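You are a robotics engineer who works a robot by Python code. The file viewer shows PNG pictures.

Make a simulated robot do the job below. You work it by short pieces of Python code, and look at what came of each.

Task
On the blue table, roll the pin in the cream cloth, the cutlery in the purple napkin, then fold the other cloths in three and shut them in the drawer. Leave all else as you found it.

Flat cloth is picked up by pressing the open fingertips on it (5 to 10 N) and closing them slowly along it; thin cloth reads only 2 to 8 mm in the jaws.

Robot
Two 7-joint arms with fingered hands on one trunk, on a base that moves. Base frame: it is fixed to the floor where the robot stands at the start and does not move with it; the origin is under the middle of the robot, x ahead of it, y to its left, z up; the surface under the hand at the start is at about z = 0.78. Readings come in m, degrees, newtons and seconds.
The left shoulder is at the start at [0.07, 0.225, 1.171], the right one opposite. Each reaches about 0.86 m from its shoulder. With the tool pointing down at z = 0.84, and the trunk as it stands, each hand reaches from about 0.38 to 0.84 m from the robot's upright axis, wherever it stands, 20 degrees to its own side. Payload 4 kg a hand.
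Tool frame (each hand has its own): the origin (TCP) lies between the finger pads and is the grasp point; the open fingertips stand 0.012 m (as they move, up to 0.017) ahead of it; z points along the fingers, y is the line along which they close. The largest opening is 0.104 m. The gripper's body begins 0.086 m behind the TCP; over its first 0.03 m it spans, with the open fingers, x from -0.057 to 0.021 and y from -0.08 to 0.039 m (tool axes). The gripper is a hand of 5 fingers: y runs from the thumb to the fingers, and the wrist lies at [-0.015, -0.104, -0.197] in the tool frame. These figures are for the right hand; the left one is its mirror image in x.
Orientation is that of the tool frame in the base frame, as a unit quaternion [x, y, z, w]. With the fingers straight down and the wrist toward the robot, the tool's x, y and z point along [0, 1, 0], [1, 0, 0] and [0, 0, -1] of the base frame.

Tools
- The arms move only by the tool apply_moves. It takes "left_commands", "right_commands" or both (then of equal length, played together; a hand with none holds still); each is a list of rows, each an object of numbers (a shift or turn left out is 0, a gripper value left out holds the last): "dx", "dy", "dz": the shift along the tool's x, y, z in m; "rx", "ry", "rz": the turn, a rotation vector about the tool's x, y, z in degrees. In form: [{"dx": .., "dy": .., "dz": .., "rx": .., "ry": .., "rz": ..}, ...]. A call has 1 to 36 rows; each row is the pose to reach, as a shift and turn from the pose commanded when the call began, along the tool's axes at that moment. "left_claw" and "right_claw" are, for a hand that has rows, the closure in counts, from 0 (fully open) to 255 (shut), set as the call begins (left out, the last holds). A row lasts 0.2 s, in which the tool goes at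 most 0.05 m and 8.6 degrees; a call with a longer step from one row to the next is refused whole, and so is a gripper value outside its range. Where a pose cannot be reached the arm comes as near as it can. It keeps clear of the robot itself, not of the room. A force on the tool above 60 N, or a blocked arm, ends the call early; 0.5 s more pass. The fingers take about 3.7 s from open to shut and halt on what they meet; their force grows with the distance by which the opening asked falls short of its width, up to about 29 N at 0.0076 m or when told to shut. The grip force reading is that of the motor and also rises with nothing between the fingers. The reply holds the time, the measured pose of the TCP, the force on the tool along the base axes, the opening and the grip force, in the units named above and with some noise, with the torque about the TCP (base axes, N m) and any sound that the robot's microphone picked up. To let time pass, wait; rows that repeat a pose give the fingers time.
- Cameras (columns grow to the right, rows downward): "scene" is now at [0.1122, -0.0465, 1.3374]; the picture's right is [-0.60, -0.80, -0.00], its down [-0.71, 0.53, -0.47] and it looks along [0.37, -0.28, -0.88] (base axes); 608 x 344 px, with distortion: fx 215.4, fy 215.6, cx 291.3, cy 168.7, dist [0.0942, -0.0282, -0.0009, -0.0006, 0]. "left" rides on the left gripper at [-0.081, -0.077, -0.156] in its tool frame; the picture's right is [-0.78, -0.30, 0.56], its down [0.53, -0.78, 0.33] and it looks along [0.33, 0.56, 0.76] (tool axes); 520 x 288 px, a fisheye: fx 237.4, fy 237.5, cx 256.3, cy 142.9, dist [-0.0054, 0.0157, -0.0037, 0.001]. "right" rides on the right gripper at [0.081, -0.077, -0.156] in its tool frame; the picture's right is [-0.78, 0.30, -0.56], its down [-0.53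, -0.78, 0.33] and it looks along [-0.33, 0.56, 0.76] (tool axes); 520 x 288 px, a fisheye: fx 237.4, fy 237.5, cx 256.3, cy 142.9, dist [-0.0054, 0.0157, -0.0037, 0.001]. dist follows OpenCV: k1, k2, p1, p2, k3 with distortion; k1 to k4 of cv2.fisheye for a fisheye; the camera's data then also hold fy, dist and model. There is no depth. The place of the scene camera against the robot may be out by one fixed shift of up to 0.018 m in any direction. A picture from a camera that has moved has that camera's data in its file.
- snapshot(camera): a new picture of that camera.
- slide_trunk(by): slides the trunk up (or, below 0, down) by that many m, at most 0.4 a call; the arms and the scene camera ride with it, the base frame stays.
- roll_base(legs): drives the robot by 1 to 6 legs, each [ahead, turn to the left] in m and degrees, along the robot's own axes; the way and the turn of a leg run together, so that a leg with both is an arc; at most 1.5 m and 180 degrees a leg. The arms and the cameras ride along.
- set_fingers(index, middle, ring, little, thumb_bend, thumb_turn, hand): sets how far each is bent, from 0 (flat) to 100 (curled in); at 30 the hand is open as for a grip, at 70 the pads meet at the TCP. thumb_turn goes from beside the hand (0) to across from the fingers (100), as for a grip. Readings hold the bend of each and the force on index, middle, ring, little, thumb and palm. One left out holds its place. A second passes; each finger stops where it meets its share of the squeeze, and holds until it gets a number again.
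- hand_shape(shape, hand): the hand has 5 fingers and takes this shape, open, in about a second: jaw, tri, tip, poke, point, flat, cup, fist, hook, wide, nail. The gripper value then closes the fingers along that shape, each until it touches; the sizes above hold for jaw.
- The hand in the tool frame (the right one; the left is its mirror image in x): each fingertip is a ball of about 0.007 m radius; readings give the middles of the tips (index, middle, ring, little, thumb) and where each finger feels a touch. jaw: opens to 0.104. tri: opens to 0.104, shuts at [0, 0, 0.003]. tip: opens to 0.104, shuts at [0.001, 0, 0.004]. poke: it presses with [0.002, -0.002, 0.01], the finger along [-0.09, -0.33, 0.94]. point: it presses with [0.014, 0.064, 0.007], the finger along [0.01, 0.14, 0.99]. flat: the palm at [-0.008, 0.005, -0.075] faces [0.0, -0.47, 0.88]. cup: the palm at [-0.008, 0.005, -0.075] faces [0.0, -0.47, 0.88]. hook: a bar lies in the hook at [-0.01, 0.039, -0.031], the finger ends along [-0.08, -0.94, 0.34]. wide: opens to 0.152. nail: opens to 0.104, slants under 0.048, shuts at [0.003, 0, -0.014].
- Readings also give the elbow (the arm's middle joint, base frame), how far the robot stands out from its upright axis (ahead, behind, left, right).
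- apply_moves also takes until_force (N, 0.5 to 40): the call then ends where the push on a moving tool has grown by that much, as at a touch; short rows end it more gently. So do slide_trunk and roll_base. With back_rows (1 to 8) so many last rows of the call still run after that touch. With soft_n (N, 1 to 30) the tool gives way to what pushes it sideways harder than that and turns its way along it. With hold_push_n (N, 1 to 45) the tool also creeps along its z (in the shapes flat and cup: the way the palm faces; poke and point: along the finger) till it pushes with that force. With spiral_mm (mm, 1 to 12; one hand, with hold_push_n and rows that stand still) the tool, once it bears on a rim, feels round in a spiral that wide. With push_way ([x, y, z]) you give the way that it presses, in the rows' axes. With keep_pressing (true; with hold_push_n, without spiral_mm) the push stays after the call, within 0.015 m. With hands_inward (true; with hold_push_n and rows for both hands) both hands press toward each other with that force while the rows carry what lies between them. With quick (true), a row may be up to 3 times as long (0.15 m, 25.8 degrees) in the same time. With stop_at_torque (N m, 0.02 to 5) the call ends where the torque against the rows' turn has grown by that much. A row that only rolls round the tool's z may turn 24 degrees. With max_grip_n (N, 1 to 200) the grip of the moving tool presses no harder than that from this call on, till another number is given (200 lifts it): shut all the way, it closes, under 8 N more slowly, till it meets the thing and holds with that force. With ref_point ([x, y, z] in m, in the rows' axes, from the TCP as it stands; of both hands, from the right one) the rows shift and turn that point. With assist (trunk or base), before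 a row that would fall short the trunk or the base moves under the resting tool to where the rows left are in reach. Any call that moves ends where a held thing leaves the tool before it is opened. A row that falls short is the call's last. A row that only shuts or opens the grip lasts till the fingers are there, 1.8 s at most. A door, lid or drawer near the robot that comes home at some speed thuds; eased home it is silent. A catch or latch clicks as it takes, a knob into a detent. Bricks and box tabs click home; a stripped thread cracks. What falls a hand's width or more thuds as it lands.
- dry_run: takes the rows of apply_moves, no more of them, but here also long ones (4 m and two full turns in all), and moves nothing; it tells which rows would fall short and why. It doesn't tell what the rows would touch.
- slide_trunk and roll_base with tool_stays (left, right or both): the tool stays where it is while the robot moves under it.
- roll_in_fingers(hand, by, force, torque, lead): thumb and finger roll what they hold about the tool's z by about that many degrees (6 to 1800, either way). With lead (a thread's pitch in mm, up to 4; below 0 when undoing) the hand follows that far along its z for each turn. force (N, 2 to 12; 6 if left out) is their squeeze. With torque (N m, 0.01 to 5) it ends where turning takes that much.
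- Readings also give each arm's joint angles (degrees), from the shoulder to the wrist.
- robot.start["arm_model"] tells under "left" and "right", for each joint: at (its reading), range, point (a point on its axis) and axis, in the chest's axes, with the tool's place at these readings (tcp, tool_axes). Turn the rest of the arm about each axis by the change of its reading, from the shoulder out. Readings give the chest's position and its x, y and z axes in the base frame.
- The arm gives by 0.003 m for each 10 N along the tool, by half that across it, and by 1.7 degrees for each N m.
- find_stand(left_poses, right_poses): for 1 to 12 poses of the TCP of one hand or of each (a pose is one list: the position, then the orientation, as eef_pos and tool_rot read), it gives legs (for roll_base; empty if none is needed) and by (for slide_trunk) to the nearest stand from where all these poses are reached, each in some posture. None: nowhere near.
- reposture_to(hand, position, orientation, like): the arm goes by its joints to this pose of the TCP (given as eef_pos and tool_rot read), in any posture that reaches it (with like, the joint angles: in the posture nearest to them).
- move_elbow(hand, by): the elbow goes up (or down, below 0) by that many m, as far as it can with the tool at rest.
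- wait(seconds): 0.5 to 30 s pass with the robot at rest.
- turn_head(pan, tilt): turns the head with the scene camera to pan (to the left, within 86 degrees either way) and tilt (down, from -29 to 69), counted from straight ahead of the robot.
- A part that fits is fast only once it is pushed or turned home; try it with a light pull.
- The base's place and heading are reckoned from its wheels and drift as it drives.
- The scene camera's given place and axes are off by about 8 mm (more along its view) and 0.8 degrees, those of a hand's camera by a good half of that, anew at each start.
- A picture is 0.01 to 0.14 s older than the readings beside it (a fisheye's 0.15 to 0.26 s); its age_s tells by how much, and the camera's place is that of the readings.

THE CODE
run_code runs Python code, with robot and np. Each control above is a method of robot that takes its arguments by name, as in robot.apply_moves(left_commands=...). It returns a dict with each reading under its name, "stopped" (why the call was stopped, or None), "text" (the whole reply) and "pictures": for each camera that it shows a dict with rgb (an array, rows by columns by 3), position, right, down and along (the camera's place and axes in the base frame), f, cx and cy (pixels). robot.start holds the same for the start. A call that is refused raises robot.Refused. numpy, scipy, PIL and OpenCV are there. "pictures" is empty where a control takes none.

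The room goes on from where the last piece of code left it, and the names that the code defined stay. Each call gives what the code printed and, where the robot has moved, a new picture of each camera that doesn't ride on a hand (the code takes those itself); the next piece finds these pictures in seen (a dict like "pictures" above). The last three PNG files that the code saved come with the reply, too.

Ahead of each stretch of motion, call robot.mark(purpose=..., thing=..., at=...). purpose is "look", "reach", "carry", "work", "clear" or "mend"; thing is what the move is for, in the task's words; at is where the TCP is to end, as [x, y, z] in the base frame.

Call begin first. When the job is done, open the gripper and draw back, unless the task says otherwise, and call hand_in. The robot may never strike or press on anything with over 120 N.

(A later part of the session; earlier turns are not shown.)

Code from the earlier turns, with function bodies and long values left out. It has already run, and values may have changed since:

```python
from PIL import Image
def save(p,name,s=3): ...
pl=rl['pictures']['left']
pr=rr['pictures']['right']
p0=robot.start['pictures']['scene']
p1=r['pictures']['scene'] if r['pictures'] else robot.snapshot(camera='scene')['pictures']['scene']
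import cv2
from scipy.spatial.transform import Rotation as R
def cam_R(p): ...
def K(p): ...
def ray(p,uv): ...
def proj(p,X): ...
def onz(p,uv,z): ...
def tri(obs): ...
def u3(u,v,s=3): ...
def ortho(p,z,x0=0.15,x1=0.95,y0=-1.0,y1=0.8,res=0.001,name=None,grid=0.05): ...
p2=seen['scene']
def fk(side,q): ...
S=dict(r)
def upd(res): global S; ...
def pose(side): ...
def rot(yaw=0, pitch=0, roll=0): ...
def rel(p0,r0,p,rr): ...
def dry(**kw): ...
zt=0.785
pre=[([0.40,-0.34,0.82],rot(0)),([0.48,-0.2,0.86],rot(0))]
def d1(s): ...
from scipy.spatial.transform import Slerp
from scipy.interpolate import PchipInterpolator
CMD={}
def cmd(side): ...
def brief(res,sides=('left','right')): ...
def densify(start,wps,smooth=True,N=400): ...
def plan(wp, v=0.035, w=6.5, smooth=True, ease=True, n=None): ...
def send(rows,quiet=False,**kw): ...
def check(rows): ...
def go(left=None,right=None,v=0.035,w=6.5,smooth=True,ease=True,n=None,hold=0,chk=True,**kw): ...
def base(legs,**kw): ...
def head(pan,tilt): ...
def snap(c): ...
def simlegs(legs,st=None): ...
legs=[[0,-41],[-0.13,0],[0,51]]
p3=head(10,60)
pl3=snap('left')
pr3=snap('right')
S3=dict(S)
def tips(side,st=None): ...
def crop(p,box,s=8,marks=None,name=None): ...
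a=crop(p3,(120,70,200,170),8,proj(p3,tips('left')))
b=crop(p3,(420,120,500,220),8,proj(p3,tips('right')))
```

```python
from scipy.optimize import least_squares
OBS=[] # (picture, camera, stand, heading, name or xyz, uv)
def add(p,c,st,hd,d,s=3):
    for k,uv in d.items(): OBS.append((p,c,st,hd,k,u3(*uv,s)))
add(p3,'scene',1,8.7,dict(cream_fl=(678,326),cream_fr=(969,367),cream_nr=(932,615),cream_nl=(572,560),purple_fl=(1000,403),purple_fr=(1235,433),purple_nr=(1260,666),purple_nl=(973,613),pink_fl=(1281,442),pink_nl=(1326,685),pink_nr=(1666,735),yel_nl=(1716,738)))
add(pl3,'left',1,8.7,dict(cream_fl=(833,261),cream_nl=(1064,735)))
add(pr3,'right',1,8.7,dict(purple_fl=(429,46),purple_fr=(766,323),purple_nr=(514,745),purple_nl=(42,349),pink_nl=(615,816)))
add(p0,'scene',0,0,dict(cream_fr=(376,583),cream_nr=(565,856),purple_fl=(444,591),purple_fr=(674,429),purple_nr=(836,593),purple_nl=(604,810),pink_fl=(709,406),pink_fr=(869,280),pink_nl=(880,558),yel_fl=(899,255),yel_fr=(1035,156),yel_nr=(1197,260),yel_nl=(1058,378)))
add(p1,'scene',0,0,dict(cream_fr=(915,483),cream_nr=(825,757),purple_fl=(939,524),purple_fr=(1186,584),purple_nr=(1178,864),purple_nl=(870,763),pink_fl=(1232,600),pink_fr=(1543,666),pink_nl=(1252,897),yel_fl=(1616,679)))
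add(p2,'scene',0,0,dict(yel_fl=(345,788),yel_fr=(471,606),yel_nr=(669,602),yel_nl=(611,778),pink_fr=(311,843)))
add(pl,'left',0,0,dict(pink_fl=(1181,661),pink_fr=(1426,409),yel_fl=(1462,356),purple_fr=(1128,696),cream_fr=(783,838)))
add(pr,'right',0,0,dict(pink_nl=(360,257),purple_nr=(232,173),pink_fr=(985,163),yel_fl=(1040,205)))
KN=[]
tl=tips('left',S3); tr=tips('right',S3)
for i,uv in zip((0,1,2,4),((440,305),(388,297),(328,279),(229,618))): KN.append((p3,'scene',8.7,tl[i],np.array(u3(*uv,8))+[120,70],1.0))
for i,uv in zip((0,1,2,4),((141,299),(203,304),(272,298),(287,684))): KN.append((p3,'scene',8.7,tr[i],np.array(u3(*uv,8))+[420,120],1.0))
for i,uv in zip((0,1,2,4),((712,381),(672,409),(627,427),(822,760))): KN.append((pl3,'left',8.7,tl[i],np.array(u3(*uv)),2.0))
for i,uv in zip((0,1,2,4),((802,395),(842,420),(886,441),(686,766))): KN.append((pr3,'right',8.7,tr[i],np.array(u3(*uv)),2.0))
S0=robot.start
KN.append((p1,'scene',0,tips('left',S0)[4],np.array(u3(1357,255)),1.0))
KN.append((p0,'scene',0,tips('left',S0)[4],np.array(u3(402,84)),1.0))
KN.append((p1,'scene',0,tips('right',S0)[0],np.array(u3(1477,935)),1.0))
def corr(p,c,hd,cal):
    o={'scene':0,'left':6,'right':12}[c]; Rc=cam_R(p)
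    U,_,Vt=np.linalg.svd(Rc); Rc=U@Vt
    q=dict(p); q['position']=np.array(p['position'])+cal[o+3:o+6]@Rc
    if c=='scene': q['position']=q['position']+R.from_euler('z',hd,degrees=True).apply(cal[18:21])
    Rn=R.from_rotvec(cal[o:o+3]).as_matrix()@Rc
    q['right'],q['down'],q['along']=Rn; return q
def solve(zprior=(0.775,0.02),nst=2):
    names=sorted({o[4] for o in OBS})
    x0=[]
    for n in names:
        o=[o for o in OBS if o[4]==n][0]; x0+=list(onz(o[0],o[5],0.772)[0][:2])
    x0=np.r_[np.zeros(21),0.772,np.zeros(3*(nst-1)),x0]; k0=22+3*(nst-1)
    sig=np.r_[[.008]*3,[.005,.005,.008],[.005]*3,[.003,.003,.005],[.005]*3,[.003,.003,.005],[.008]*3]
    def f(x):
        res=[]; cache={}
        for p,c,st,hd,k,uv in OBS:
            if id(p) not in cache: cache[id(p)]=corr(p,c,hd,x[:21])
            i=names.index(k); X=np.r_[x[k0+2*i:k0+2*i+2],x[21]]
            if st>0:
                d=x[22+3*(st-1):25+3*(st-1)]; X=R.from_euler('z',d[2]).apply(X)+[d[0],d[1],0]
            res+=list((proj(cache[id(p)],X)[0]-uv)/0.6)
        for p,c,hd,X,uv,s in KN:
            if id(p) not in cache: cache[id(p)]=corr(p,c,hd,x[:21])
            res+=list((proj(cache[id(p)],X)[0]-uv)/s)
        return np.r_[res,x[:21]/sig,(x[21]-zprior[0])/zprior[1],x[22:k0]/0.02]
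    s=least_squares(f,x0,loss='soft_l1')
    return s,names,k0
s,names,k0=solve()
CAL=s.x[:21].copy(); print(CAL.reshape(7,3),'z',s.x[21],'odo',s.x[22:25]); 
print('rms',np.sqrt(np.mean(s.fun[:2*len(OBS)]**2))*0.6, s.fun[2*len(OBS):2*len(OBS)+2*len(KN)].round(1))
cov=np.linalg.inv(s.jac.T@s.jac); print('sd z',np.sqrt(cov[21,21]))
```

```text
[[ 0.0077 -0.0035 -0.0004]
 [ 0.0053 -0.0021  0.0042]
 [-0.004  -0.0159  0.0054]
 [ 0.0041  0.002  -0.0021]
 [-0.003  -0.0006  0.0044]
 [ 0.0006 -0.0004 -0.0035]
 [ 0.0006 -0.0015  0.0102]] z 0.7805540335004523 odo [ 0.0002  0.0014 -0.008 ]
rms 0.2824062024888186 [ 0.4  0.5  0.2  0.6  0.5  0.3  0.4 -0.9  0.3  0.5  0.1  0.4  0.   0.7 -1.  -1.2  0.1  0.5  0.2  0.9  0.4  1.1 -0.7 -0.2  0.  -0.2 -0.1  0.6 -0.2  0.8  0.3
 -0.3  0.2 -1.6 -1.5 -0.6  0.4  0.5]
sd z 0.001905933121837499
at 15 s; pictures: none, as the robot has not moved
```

```python
def snap(c):
    p=robot.snapshot(camera=c)['pictures'][c]; q=corr(p,c,S['robot x, y, heading'][2],CAL); q['raw']=p; return q
TH=10.0
def RT(): return R.from_euler('z',TH,degrees=True)
def W(u,v,z): return RT().apply([u,v,z])
def T(X): return RT().inv().apply(X)
def rT(yaw=0,pitch=0,roll=0): return rot(yaw+TH,pitch,roll)
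ZT=0.780
def top(p,z=None,u0=0.18,u1=0.88,v0=-0.85,v1=0.52,res=0.001,name=None,grid=0.05,marks=None):
    z=ZT if z is None else z
    us=np.arange(u1,u0,-res); vs=np.arange(v1,v0,-res)
    V,U=np.meshgrid(vs,us); P=RT().apply(np.stack([U.ravel(),V.ravel(),np.full(U.size,z)],1))
    uv=proj(p,P).reshape(len(us),len(vs),2).astype(np.float32)
    raw=cv2.remap(np.ascontiguousarray(p['rgb']),uv[...,0],uv[...,1],cv2.INTER_CUBIC); im=raw.copy()
    if grid:
        ov=im.copy(); gu=np.arange(np.ceil(u0/grid)*grid,u1,grid); gv=np.arange(np.ceil(v0/grid)*grid,v1,grid)
        for x in gu: r_=int(round((u1-x)/res)); cv2.line(ov,(0,r_),(im.shape[1],r_),(0,0,0),1)
        for y in gv: c=int(round((v1-y)/res)); cv2.line(ov,(c,0),(c,im.shape[0]),(0,0,0),1)
        im=cv2.addWeighted(im,0.75,ov,0.25,0)
        for x in gu: r_=int(round((u1-x)/res)); cv2.putText(im,'%.2f'%x,(2,r_+4),0,0.42,(255,40,0),1,cv2.LINE_AA)
        for y in gv: c=int(round((v1-y)/res)); cv2.putText(im,'%.2f'%y,(c-16,12),0,0.38,(255,40,0),1,cv2.LINE_AA)
    if marks is not None:
        for m in marks: cv2.drawMarker(im,(int(round((v1-m[1])/res)),int(round((u1-m[0])/res))),(0,255,0),cv2.MARKER_CROSS,12,1)
    if name: Image.fromarray(im).save(name)
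    return im
c3=corr(p3,'scene',8.7,CAL); cl3=corr(pl3,'left',8.7,CAL); cr3=corr(pr3,'right',8.7,CAL)
top(c3,name='t3.png')
print('table edge',T(onz(c3,[u3(533,587),u3(1100,684),u3(1750,793)],ZT)))
# pin from its outline in two views
sil=[(c3,u3(*x)) for x in [(720,268),(800,277),(900,291),(720,307),(800,319),(900,335)]]+[(cl3,u3(*x)) for x in [(830,127),(920,67),(1000,12),(870,182),(970,110),(1090,35)]]
def f(x):
    a=W(x[0],0.3,ZT+x[2]); d=RT().apply([np.sin(x[1]),np.cos(x[1]),0]); out=[]
    for p,uv in sil:
        n=np.cross(ray(p,uv)[0],d); n/=np.linalg.norm(n); out.append(abs((a-p['position'])@n)-x[2])
    return out
s=least_squares(f,[0.6,0,0.022]); print(s.x,np.degrees(s.x[1]),s.fun)
def cyl(c,ang,r_,v0,v1,n=24):
    out=[]
    for v in (v0,v1):
        for a in np.linspace(0,2*np.pi,n,endpoint=False):
            out.append(W(c+np.tan(ang)*(v-0.3)+r_*np.cos(a),v,ZT+r_+r_*np.sin(a)))
    return np.array(out)
C=cyl(*s.x,0.145,0.41)
a=crop(c3,(215,75,325,125),10,proj(c3,C)); b=crop(cl3,(250,0,360,80),10,proj(cl3,C)); Image.fromarray(np.vstack([a,b])).save('c.png')
```

```text
table edge [[ 0.2435  0.4492  0.78  ]
 [ 0.2271 -0.0674  0.78  ]
 [ 0.2202 -0.5472  0.78  ]]
[0.6245 0.0371 0.022 ] 2.12621493804043 [-0.0004  0.0023  0.0018 -0.0009 -0.0006  0.0015 -0.0006 -0.0021 -0.0009  0.0007 -0.001   0.0006]
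at 15 s; pictures: t3.png, c.png
```

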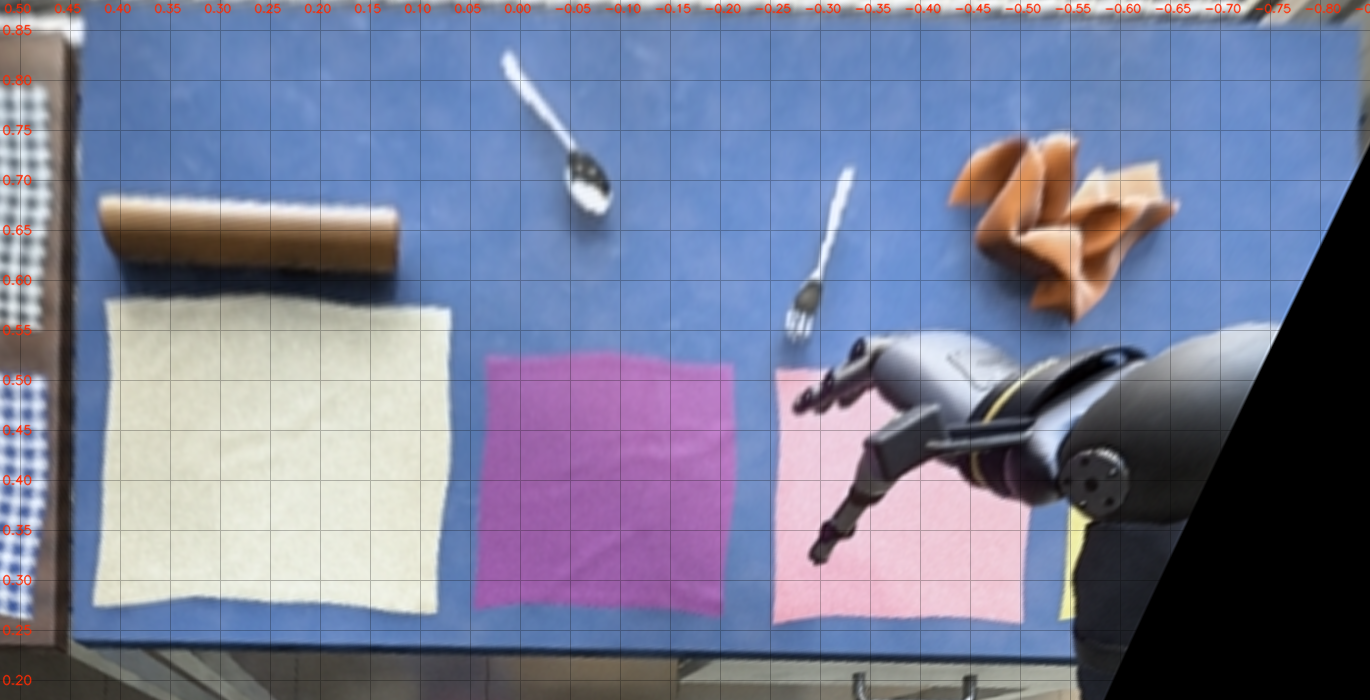

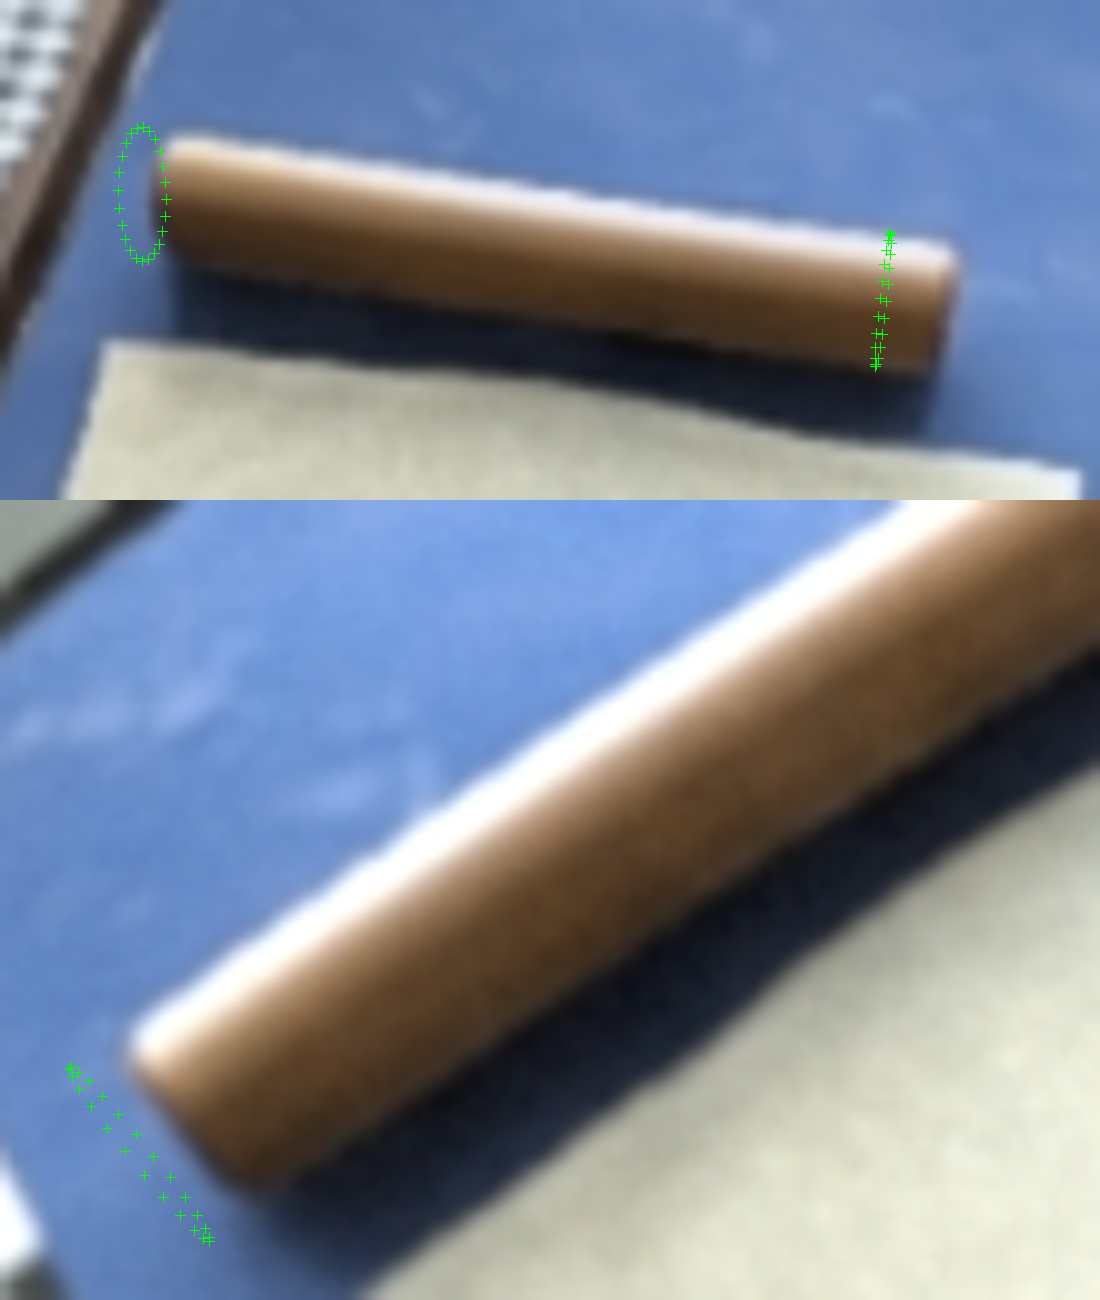

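```python
pinW=W(0.623,0.26,ZT+0.022)
TH=8.7
print('pin',T(pinW))
cream=T(onz(c3,[u3(678,326),u3(969,367),u3(932,615),u3(572,560)],ZT)); print(cream)
pc=T(pinW)
robot.mark(purpose='reach',thing='pin',at=list(W(pc[0],pc[1]-0.004,ZT+0.026)))
go(left=[(W(0.53,0.33,0.92),rT(-0.8)),(W(pc[0]-0.003,pc[1]-0.004,ZT+0.085),rT(-0.8))],left_claw=55,v=0.045)
print(S['left_fingertips'],S['left_joint angles'],S['left_elbow'])
a=snap('left'); 
C=np.array([W(pc[0]+0.014*(v-pc[1])+0.022*np.cos(t),v,ZT+0.022+0.022*np.sin(t)) for v in (pc[1]-0.138,pc[1]+0.138) for t in np.linspace(0,6.28,20)])
crop(a,(0,0,520,288),3,proj(a,C),'l.png');
```

```text
pin [0.6169 0.2741 0.802 ]
[[0.5718 0.427  0.78  ]
 [0.5685 0.0826 0.78  ]
 [0.2655 0.0876 0.78  ]
 [0.2647 0.4311 0.78  ]]
t=17.2 stopped=None
 left pos=[0.5668, 0.3598, 0.8654] F=[-0.5, 0.4, 0.7] open=0.0821 grip=0.1 ff=[0.1, 0.1, 0.0, 0.0, 0.1, 0.0]
 NOTE: left joints allow a turn about the tool's z of: [80.0, -90.0]
[[-0.0058, 0.0477, 0.0037], [0.0104, 0.0486, 0.0037], [0.0268, 0.0489, 0.0002], [0.0432, 0.0489, -0.0158], [0.0002, -0.0489, 0.0028]] [68.0, 30.6, -71.9, 74.2, 44.5, -63.3, 46.0] [0.188, 0.509, 1.065]
at 17 s; pictures: scene, l.png
```

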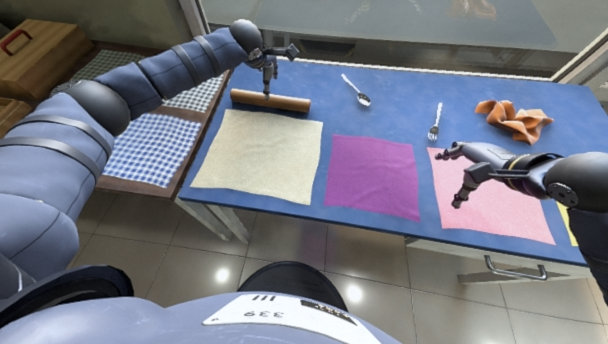

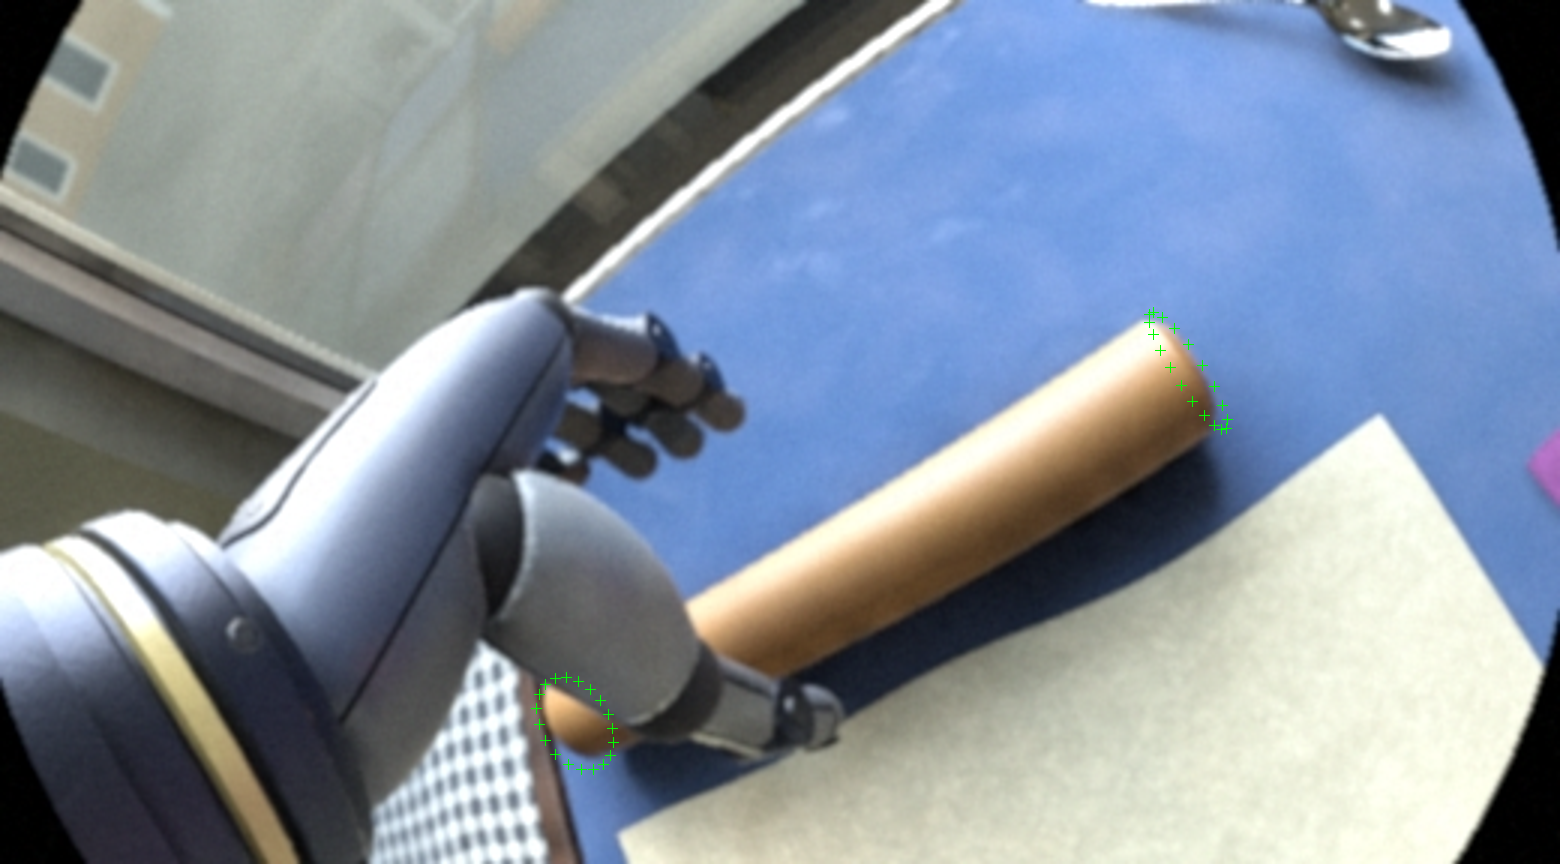

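```python
go(left=[(W(pc[0]-0.001,pc[1]-0.004,ZT+0.020),rT(-0.8))],v=0.025)
def grip(side,claw,n=1,**kw):
    sides=[side] if isinstance(side,str) else list(side)
    rows={s:[cmd(s)]*n for s in sides}
    return send(rows,**{s+'_claw':claw for s in sides},**kw)
grip('left',255,max_grip_n=18)
print(S['left_fingertips'])
```

```text
t=18.6 stopped=None
 left pos=[0.5687, 0.3596, 0.8003] F=[0.4, 0.8, 0.1] open=0.0821 grip=0.2 ff=[0.0, 0.0, 0.1, 0.0, 0.0, 0.0]
 NOTE: left joints allow a turn about the tool's z of: [70.0, -80.0]
t=21.1 stopped=None
 left pos=[0.5688, 0.3596, 0.8006] F=[0.4, 0.9, -0.1] open=0.0331 grip=18.0 ff=[8.6, 5.9, 2.5, 0.8, 17.7, 0.2]
 NOTE: left joints allow a turn about the tool's z of: [70.0, -80.0]
[[-0.0059, 0.0225, 0.0035], [0.0103, 0.025, 0.0049], [0.0279, 0.0245, 0.0005], [0.0438, 0.0205, -0.0116], [-0.0008, -0.0283, 0.0026]]
at 21 s; pictures: scene
```

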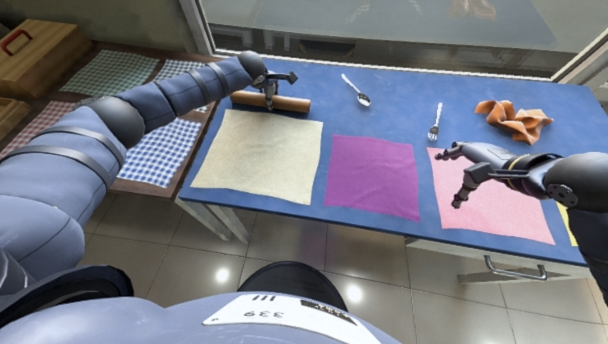

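```python
tgt=W(0.399,0.255,ZT+0.022)
robot.mark(purpose='carry',thing='pin',at=list(tgt))
go(left=[(W(0.605,0.269,ZT+0.055),rT(-0.8)),(W(0.43,0.257,ZT+0.06),rT(0)),(W(0.399,0.255,ZT+0.034),rT(0))],v=0.035,hold=2)
a=snap('left'); save(a,'l.png')
print(S['left_fingertips'])
```

```text
t=23.4 stopped=None
 left pos=[0.3561, 0.3122, 0.814] F=[0.1, 0.4, -2.3] open=0.0322 grip=17.9 ff=[8.5, 5.9, 2.5, 0.8, 17.8, 0.0]
 NOTE: left joints allow a turn about the tool's z of: [230.0, -100.0]
[[-0.0059, 0.0225, 0.0035], [0.0108, 0.0234, 0.0045], [0.0267, 0.0233, -0.0006], [0.0405, 0.0194, -0.0124], [-0.0008, -0.0283, 0.0026]]
at 23 s; pictures: scene, l.png
```

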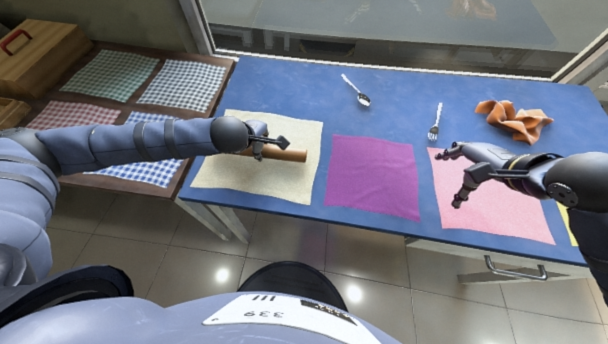

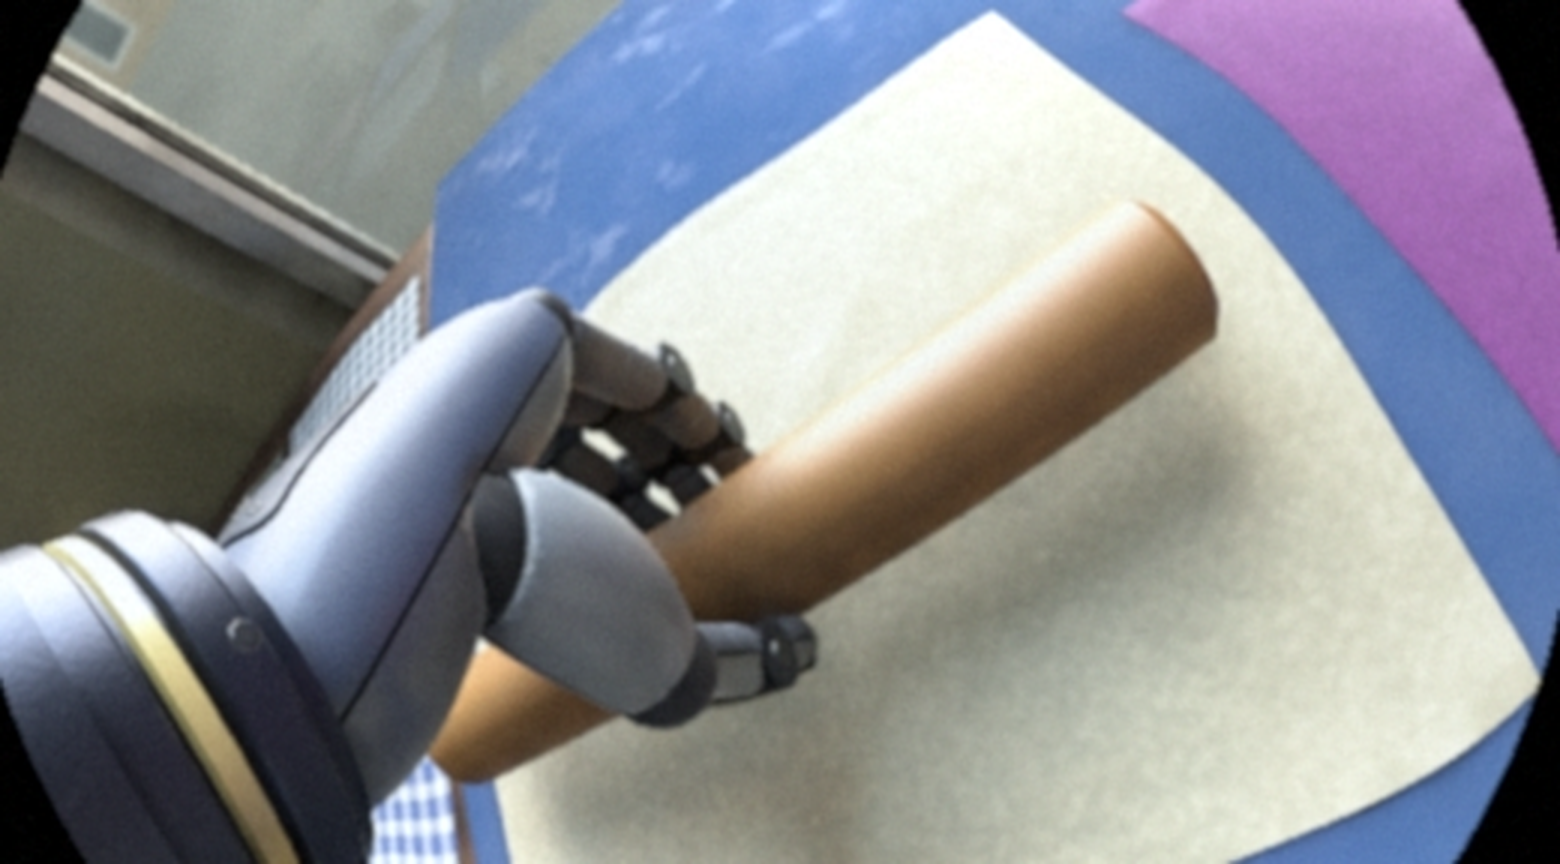

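```python
sc=snap('scene')
sil=[(a,u3(*x)) for x in [(1125,205),(950,324),(780,445),(1205,345),(1000,485),(830,595),(560,742)]]
def fitcyl(sil,x0,rfix=None,prior=None):
    def f(x):
        c=W(x[0],0.26,x[1]); d=RT().apply([x[2],1,x[3]]); d/=np.linalg.norm(d); out=[]
        for p,uv in sil:
            n=np.cross(ray(p,uv)[0],d); n/=np.linalg.norm(n); out.append(abs((c-p['position'])@n)-x[4])
        if rfix: out.append((x[4]-rfix)*1)
        if prior is not None: out+=list(prior(x))
        return out
    return least_squares(f,x0)
s=fitcyl(sil,[0.399,0.814,0,0,0.02],rfix=0.0195,prior=lambda x:[(x[1]-0.814)*0.3,x[3]*0.02])
print(s.x,s.fun)
def cylpts(x,v0,v1): return np.array([W(x[0]+x[2]*(v-0.26)+x[4]*np.cos(t),v,x[1]+x[3]*(v-0.26)+x[4]*np.sin(t)) for v in (v0,v1) for t in np.linspace(0,6.28,16)])
C=cylpts(s.x,0.123,0.395)
crop(sc,(180,100,340,215),8,proj(sc,C),'c.png'); crop(a,(0,0,520,288),3,proj(a,C),'l.png');
```

```text
[ 0.3969  0.8143 -0.0324  0.0156  0.0197] [-0.0005  0.0005  0.0001  0.0001 -0.0005  0.0003  0.0001  0.0002  0.0001  0.0003]
at 23 s; pictures: c.png, l.png
```

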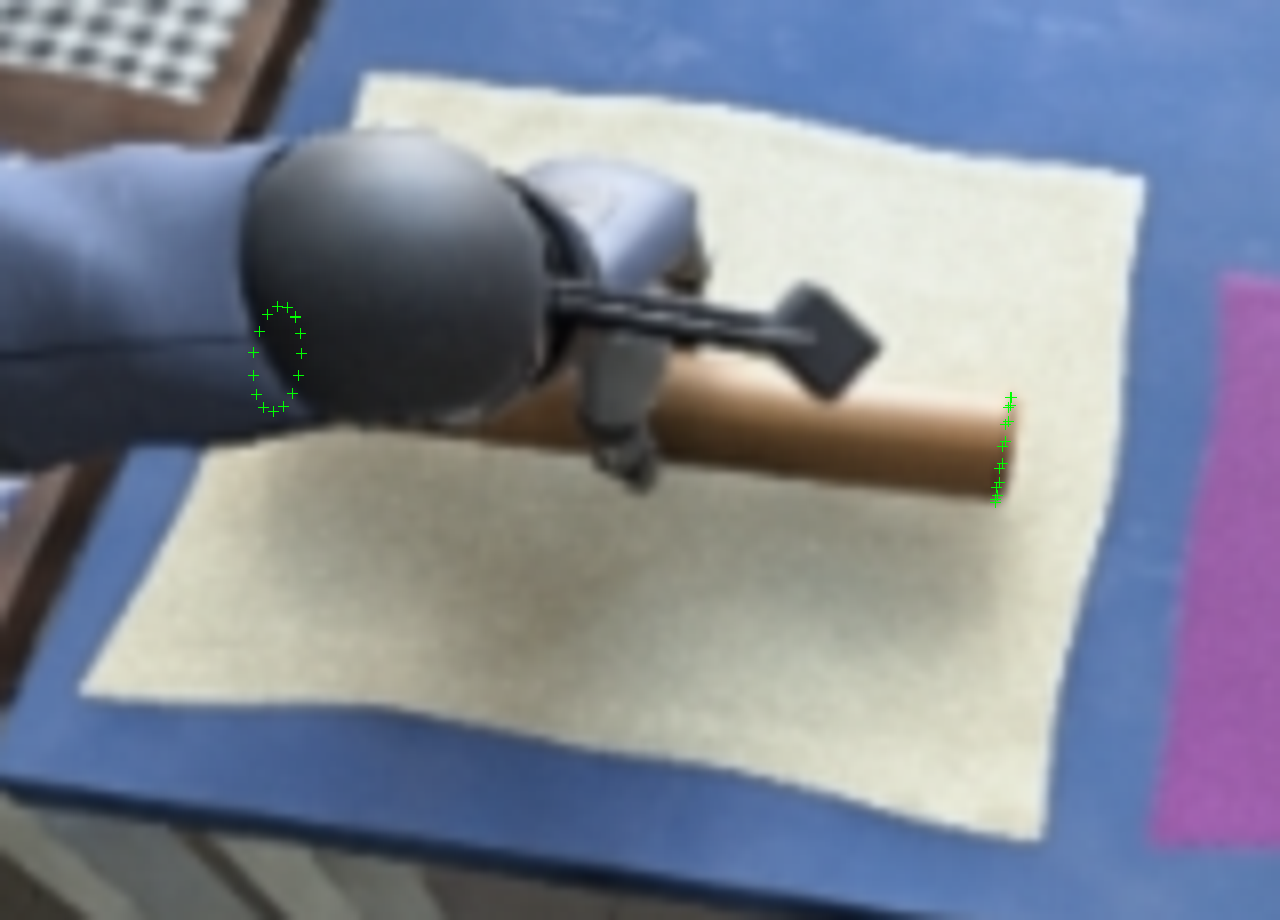

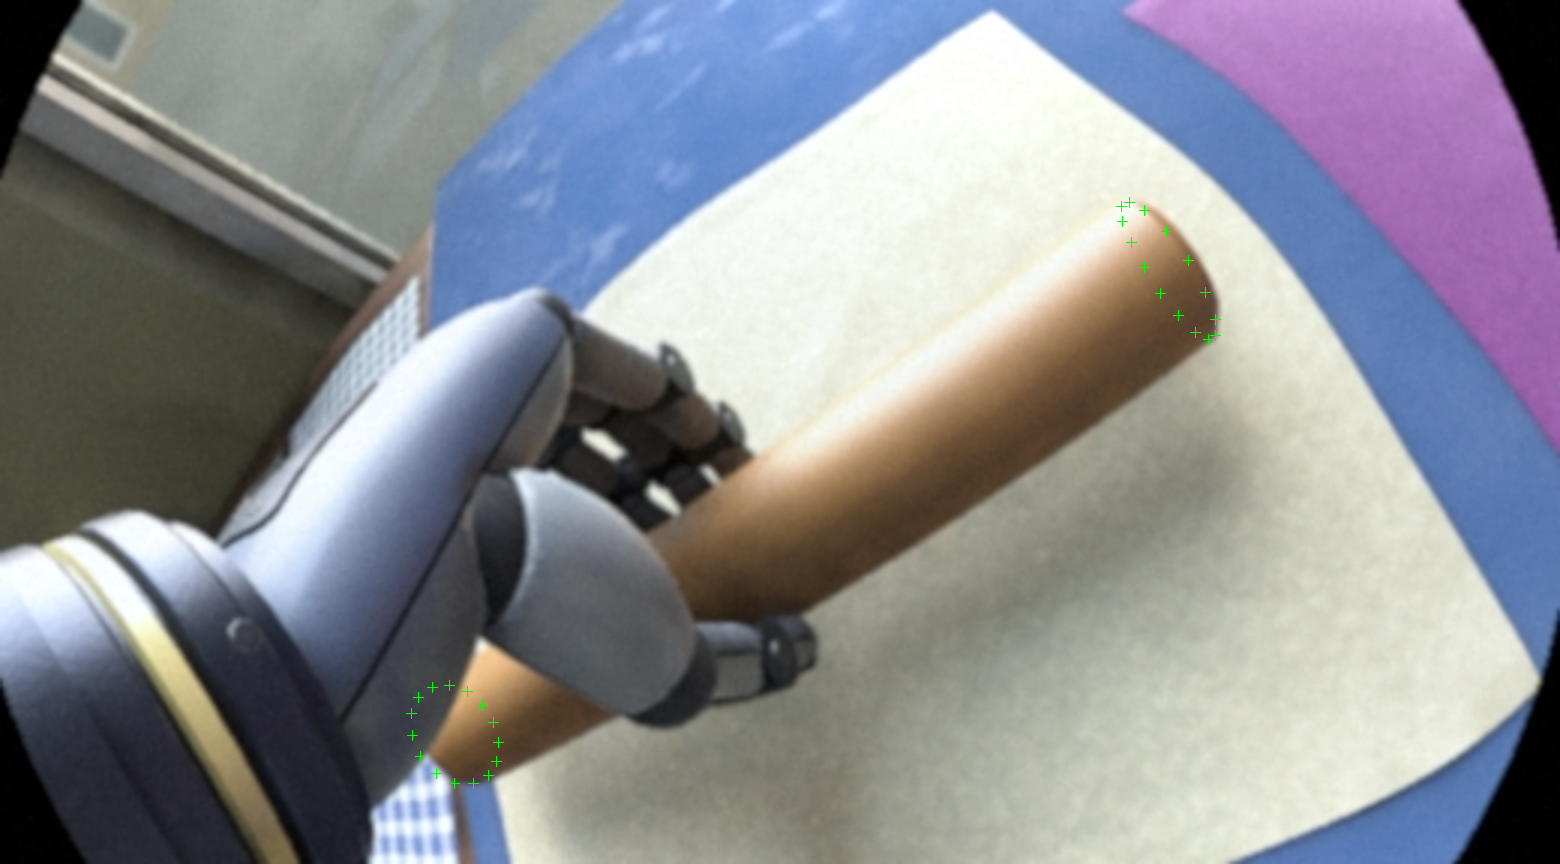

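```python
r=go(left=[(W(0.399,0.255,ZT+0.026),rT(-1.9)),(W(0.399,0.255,ZT+0.014),rT(-1.9))],v=0.003,ease=False,until_force=5)
print(T(S['left_eef_pos']))
```

```text
t=25.2 stopped=stopped in row 7 (left hand): the force on the tool changed by as much as was asked; the commanded pose now lies on the row's line, as far along as the tool got
 left pos=[0.3567, 0.3118, 0.8017] F=[-0.9, -0.7, -2.5] open=0.0326 grip=18.1 ff=[8.5, 5.2, 3.0, 1.4, 18.0, 0.1]
 NOTE: left joints allow a turn about the tool's z of: [230.0, -100.0] | stopped in row 7 (left hand): the force on the tool changed by as much as was asked; the commanded pose now lies on the row's line, as far along as the tool got
[0.3998 0.2543 0.8017]
at 25 s; pictures: scene
```

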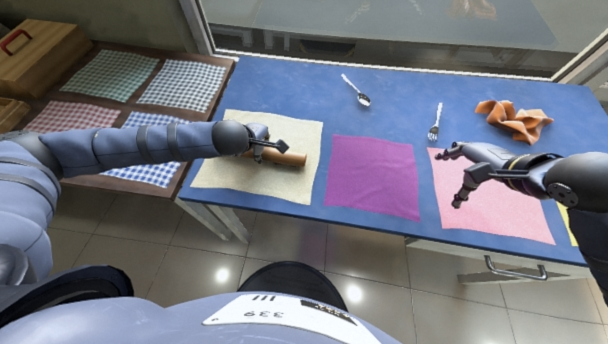

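```python
robot.mark(purpose='clear',thing='pin',at=list(W(0.399,0.255,ZT+0.06)))
send({'left':[(W(0.399,0.255,ZT+0.0205),rT(-1.9))]*4},left_claw=115)
go(left=[(W(0.398,0.257,ZT+0.06),rT(-1.9))],v=0.025)
im=top(c3,u0=0.22,u1=0.34,v0=0.05,v1=0.46,res=0.0003,grid=0.01,name='t.png')
a=snap('left'); save(a,'l.png')
```

```text
t=26.5 stopped=None
 left pos=[0.3553, 0.3129, 0.8001] F=[-2.1, -0.1, 0.2] open=0.0569 grip=0.0 ff=[0.0, 0.1, 0.0, 0.0, 0.0, 0.0]
 NOTE: left joints allow a turn about the tool's z of: [230.0, -100.0]
t=27.5 stopped=None
 left pos=[0.354, 0.3141, 0.84] F=[-1.0, 0.6, -0.5] open=0.0587 grip=0.0 ff=[0.0, 0.1, 0.0, 0.0, 0.0, 0.0]
 NOTE: left joints allow a turn about the tool's z of: [230.0, -100.0]
at 28 s; pictures: scene, t.png, l.png
```

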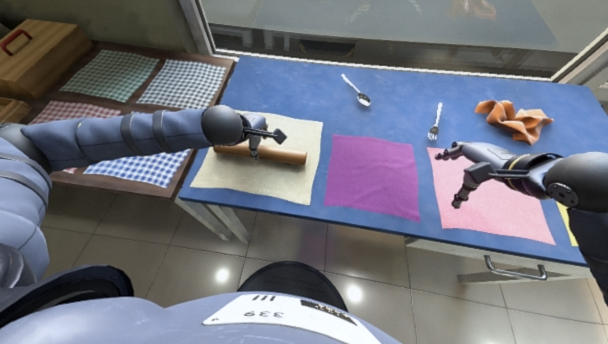

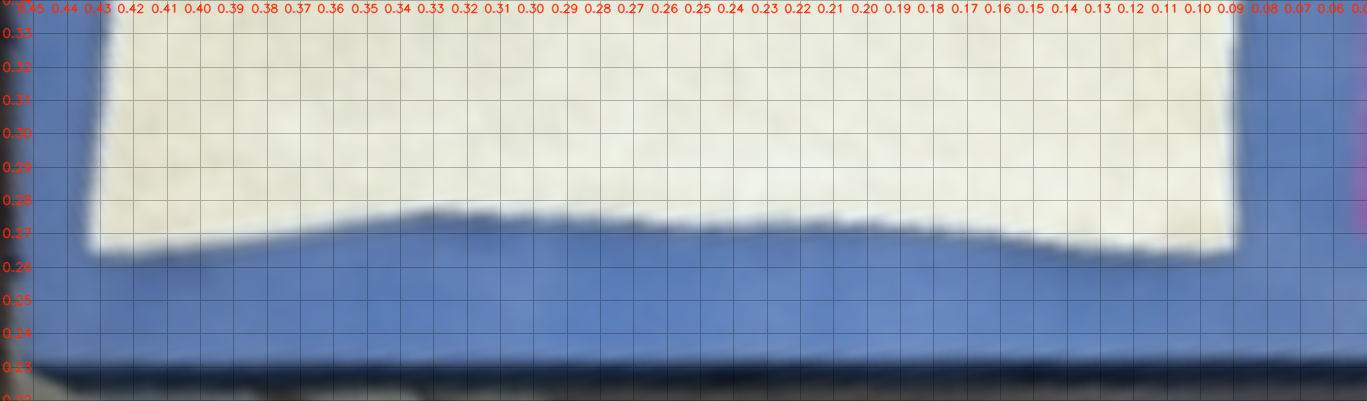

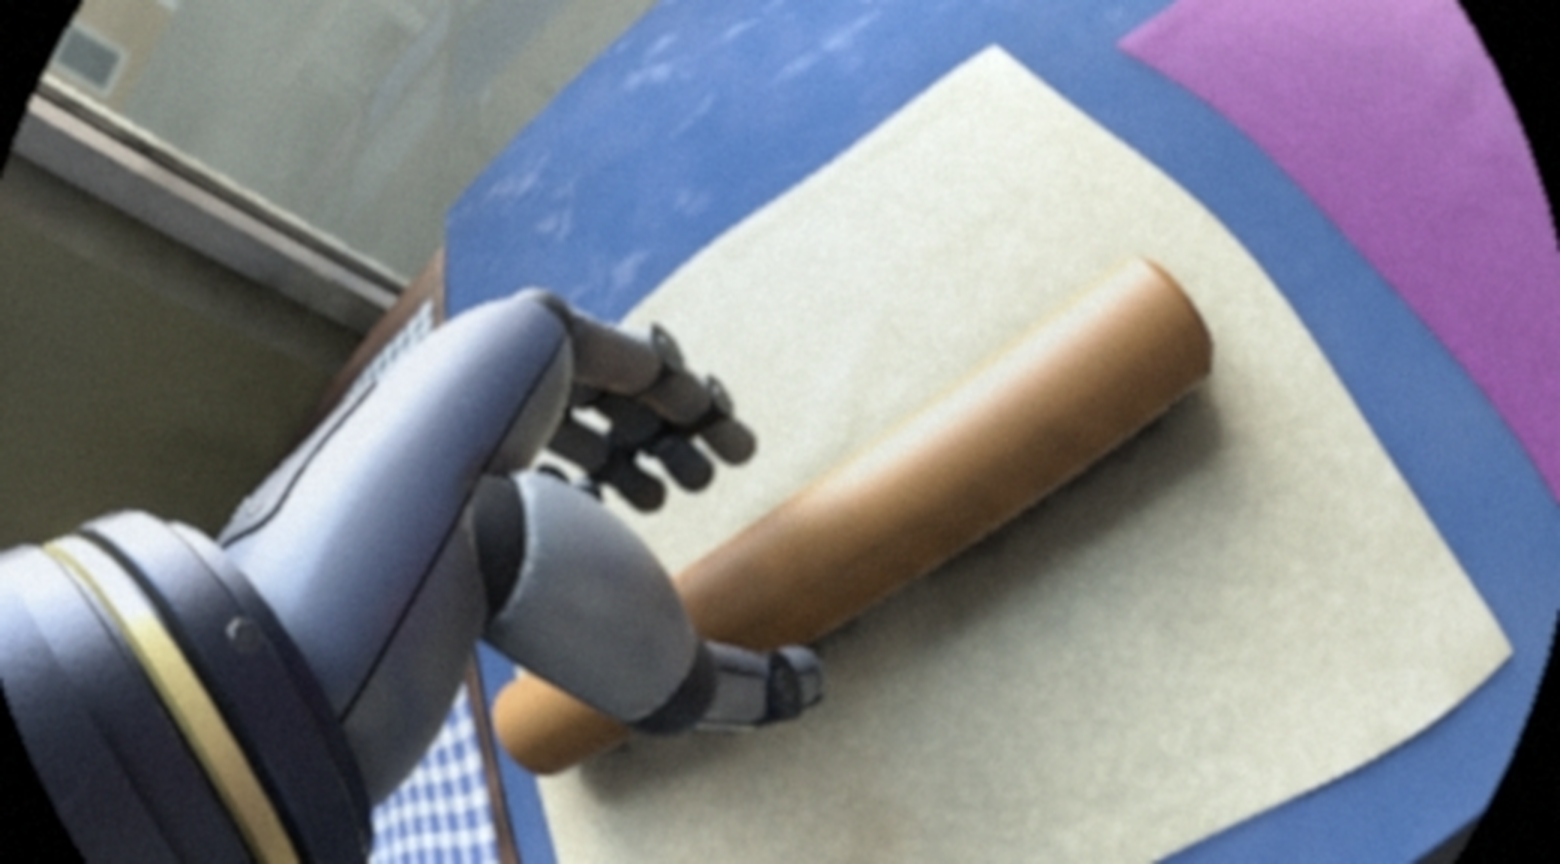

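```python
robot.mark(purpose='reach',thing='cream cloth',at=list(W(0.3075,0.369,ZT+0.011)))
QL=rT(-4,1.5); QR=rT(4,1.5)
go(left=[(W(0.345,0.33,ZT+0.058),rT(-3,1)),(W(0.3075,0.367,ZT+0.022),QL)],right=[(W(0.32,0.06,ZT+0.075),rT(5,1)),(W(0.304,0.151,ZT+0.022),QR)],left_claw=160,right_claw=160,v=0.045,max_grip_n=25)
for s_ in('left','right'): print(T(tips(s_)),S[s_+'_joint angles'],S[s_+'_elbow'])
a=snap('left'); b=snap('right'); save(a,'l.png'); save(b,'r.png')
```

```text
t=29.9 stopped=None
 left pos=[0.2479, 0.4104, 0.8014] F=[0.4, -0.2, 0.9] open=0.0398 grip=0.1 ff=[0.0, 0.1, 0.0, 0.0, 0.0, 0.0]
 right pos=[0.2773, 0.1958, 0.8022] F=[0.7, -2.1, 0.2] open=0.0394 grip=0.1 ff=[0.0, 0.1, 0.0, 0.0, 0.1, 0.0]
 NOTE: left joints allow a turn about the tool's z of: [30.0, -100.0] | right joints allow a turn about the tool's z of: [30.0, -260.0]
[[0.3337 0.3596 0.7982]
 [0.3347 0.3769 0.7981]
 [0.3359 0.3933 0.8026]
 [0.3391 0.4083 0.8141]
 [0.2801 0.3702 0.7976]] [39.8, 77.8, -78.6, 135.2, 14.9, -56.0, 76.4] [-0.048, 0.642, 1.104]
[[0.3299 0.1592 0.7989]
 [0.3311 0.1425 0.7995]
 [0.3328 0.1268 0.8025]
 [0.3352 0.1122 0.8151]
 [0.2766 0.1496 0.7983]] [20.7, 5.1, -64.0, 116.1, -12.6, -100.9, 56.6] [0.13, -0.12, 0.864]
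at 30 s; pictures: scene, l.png, r.png
```

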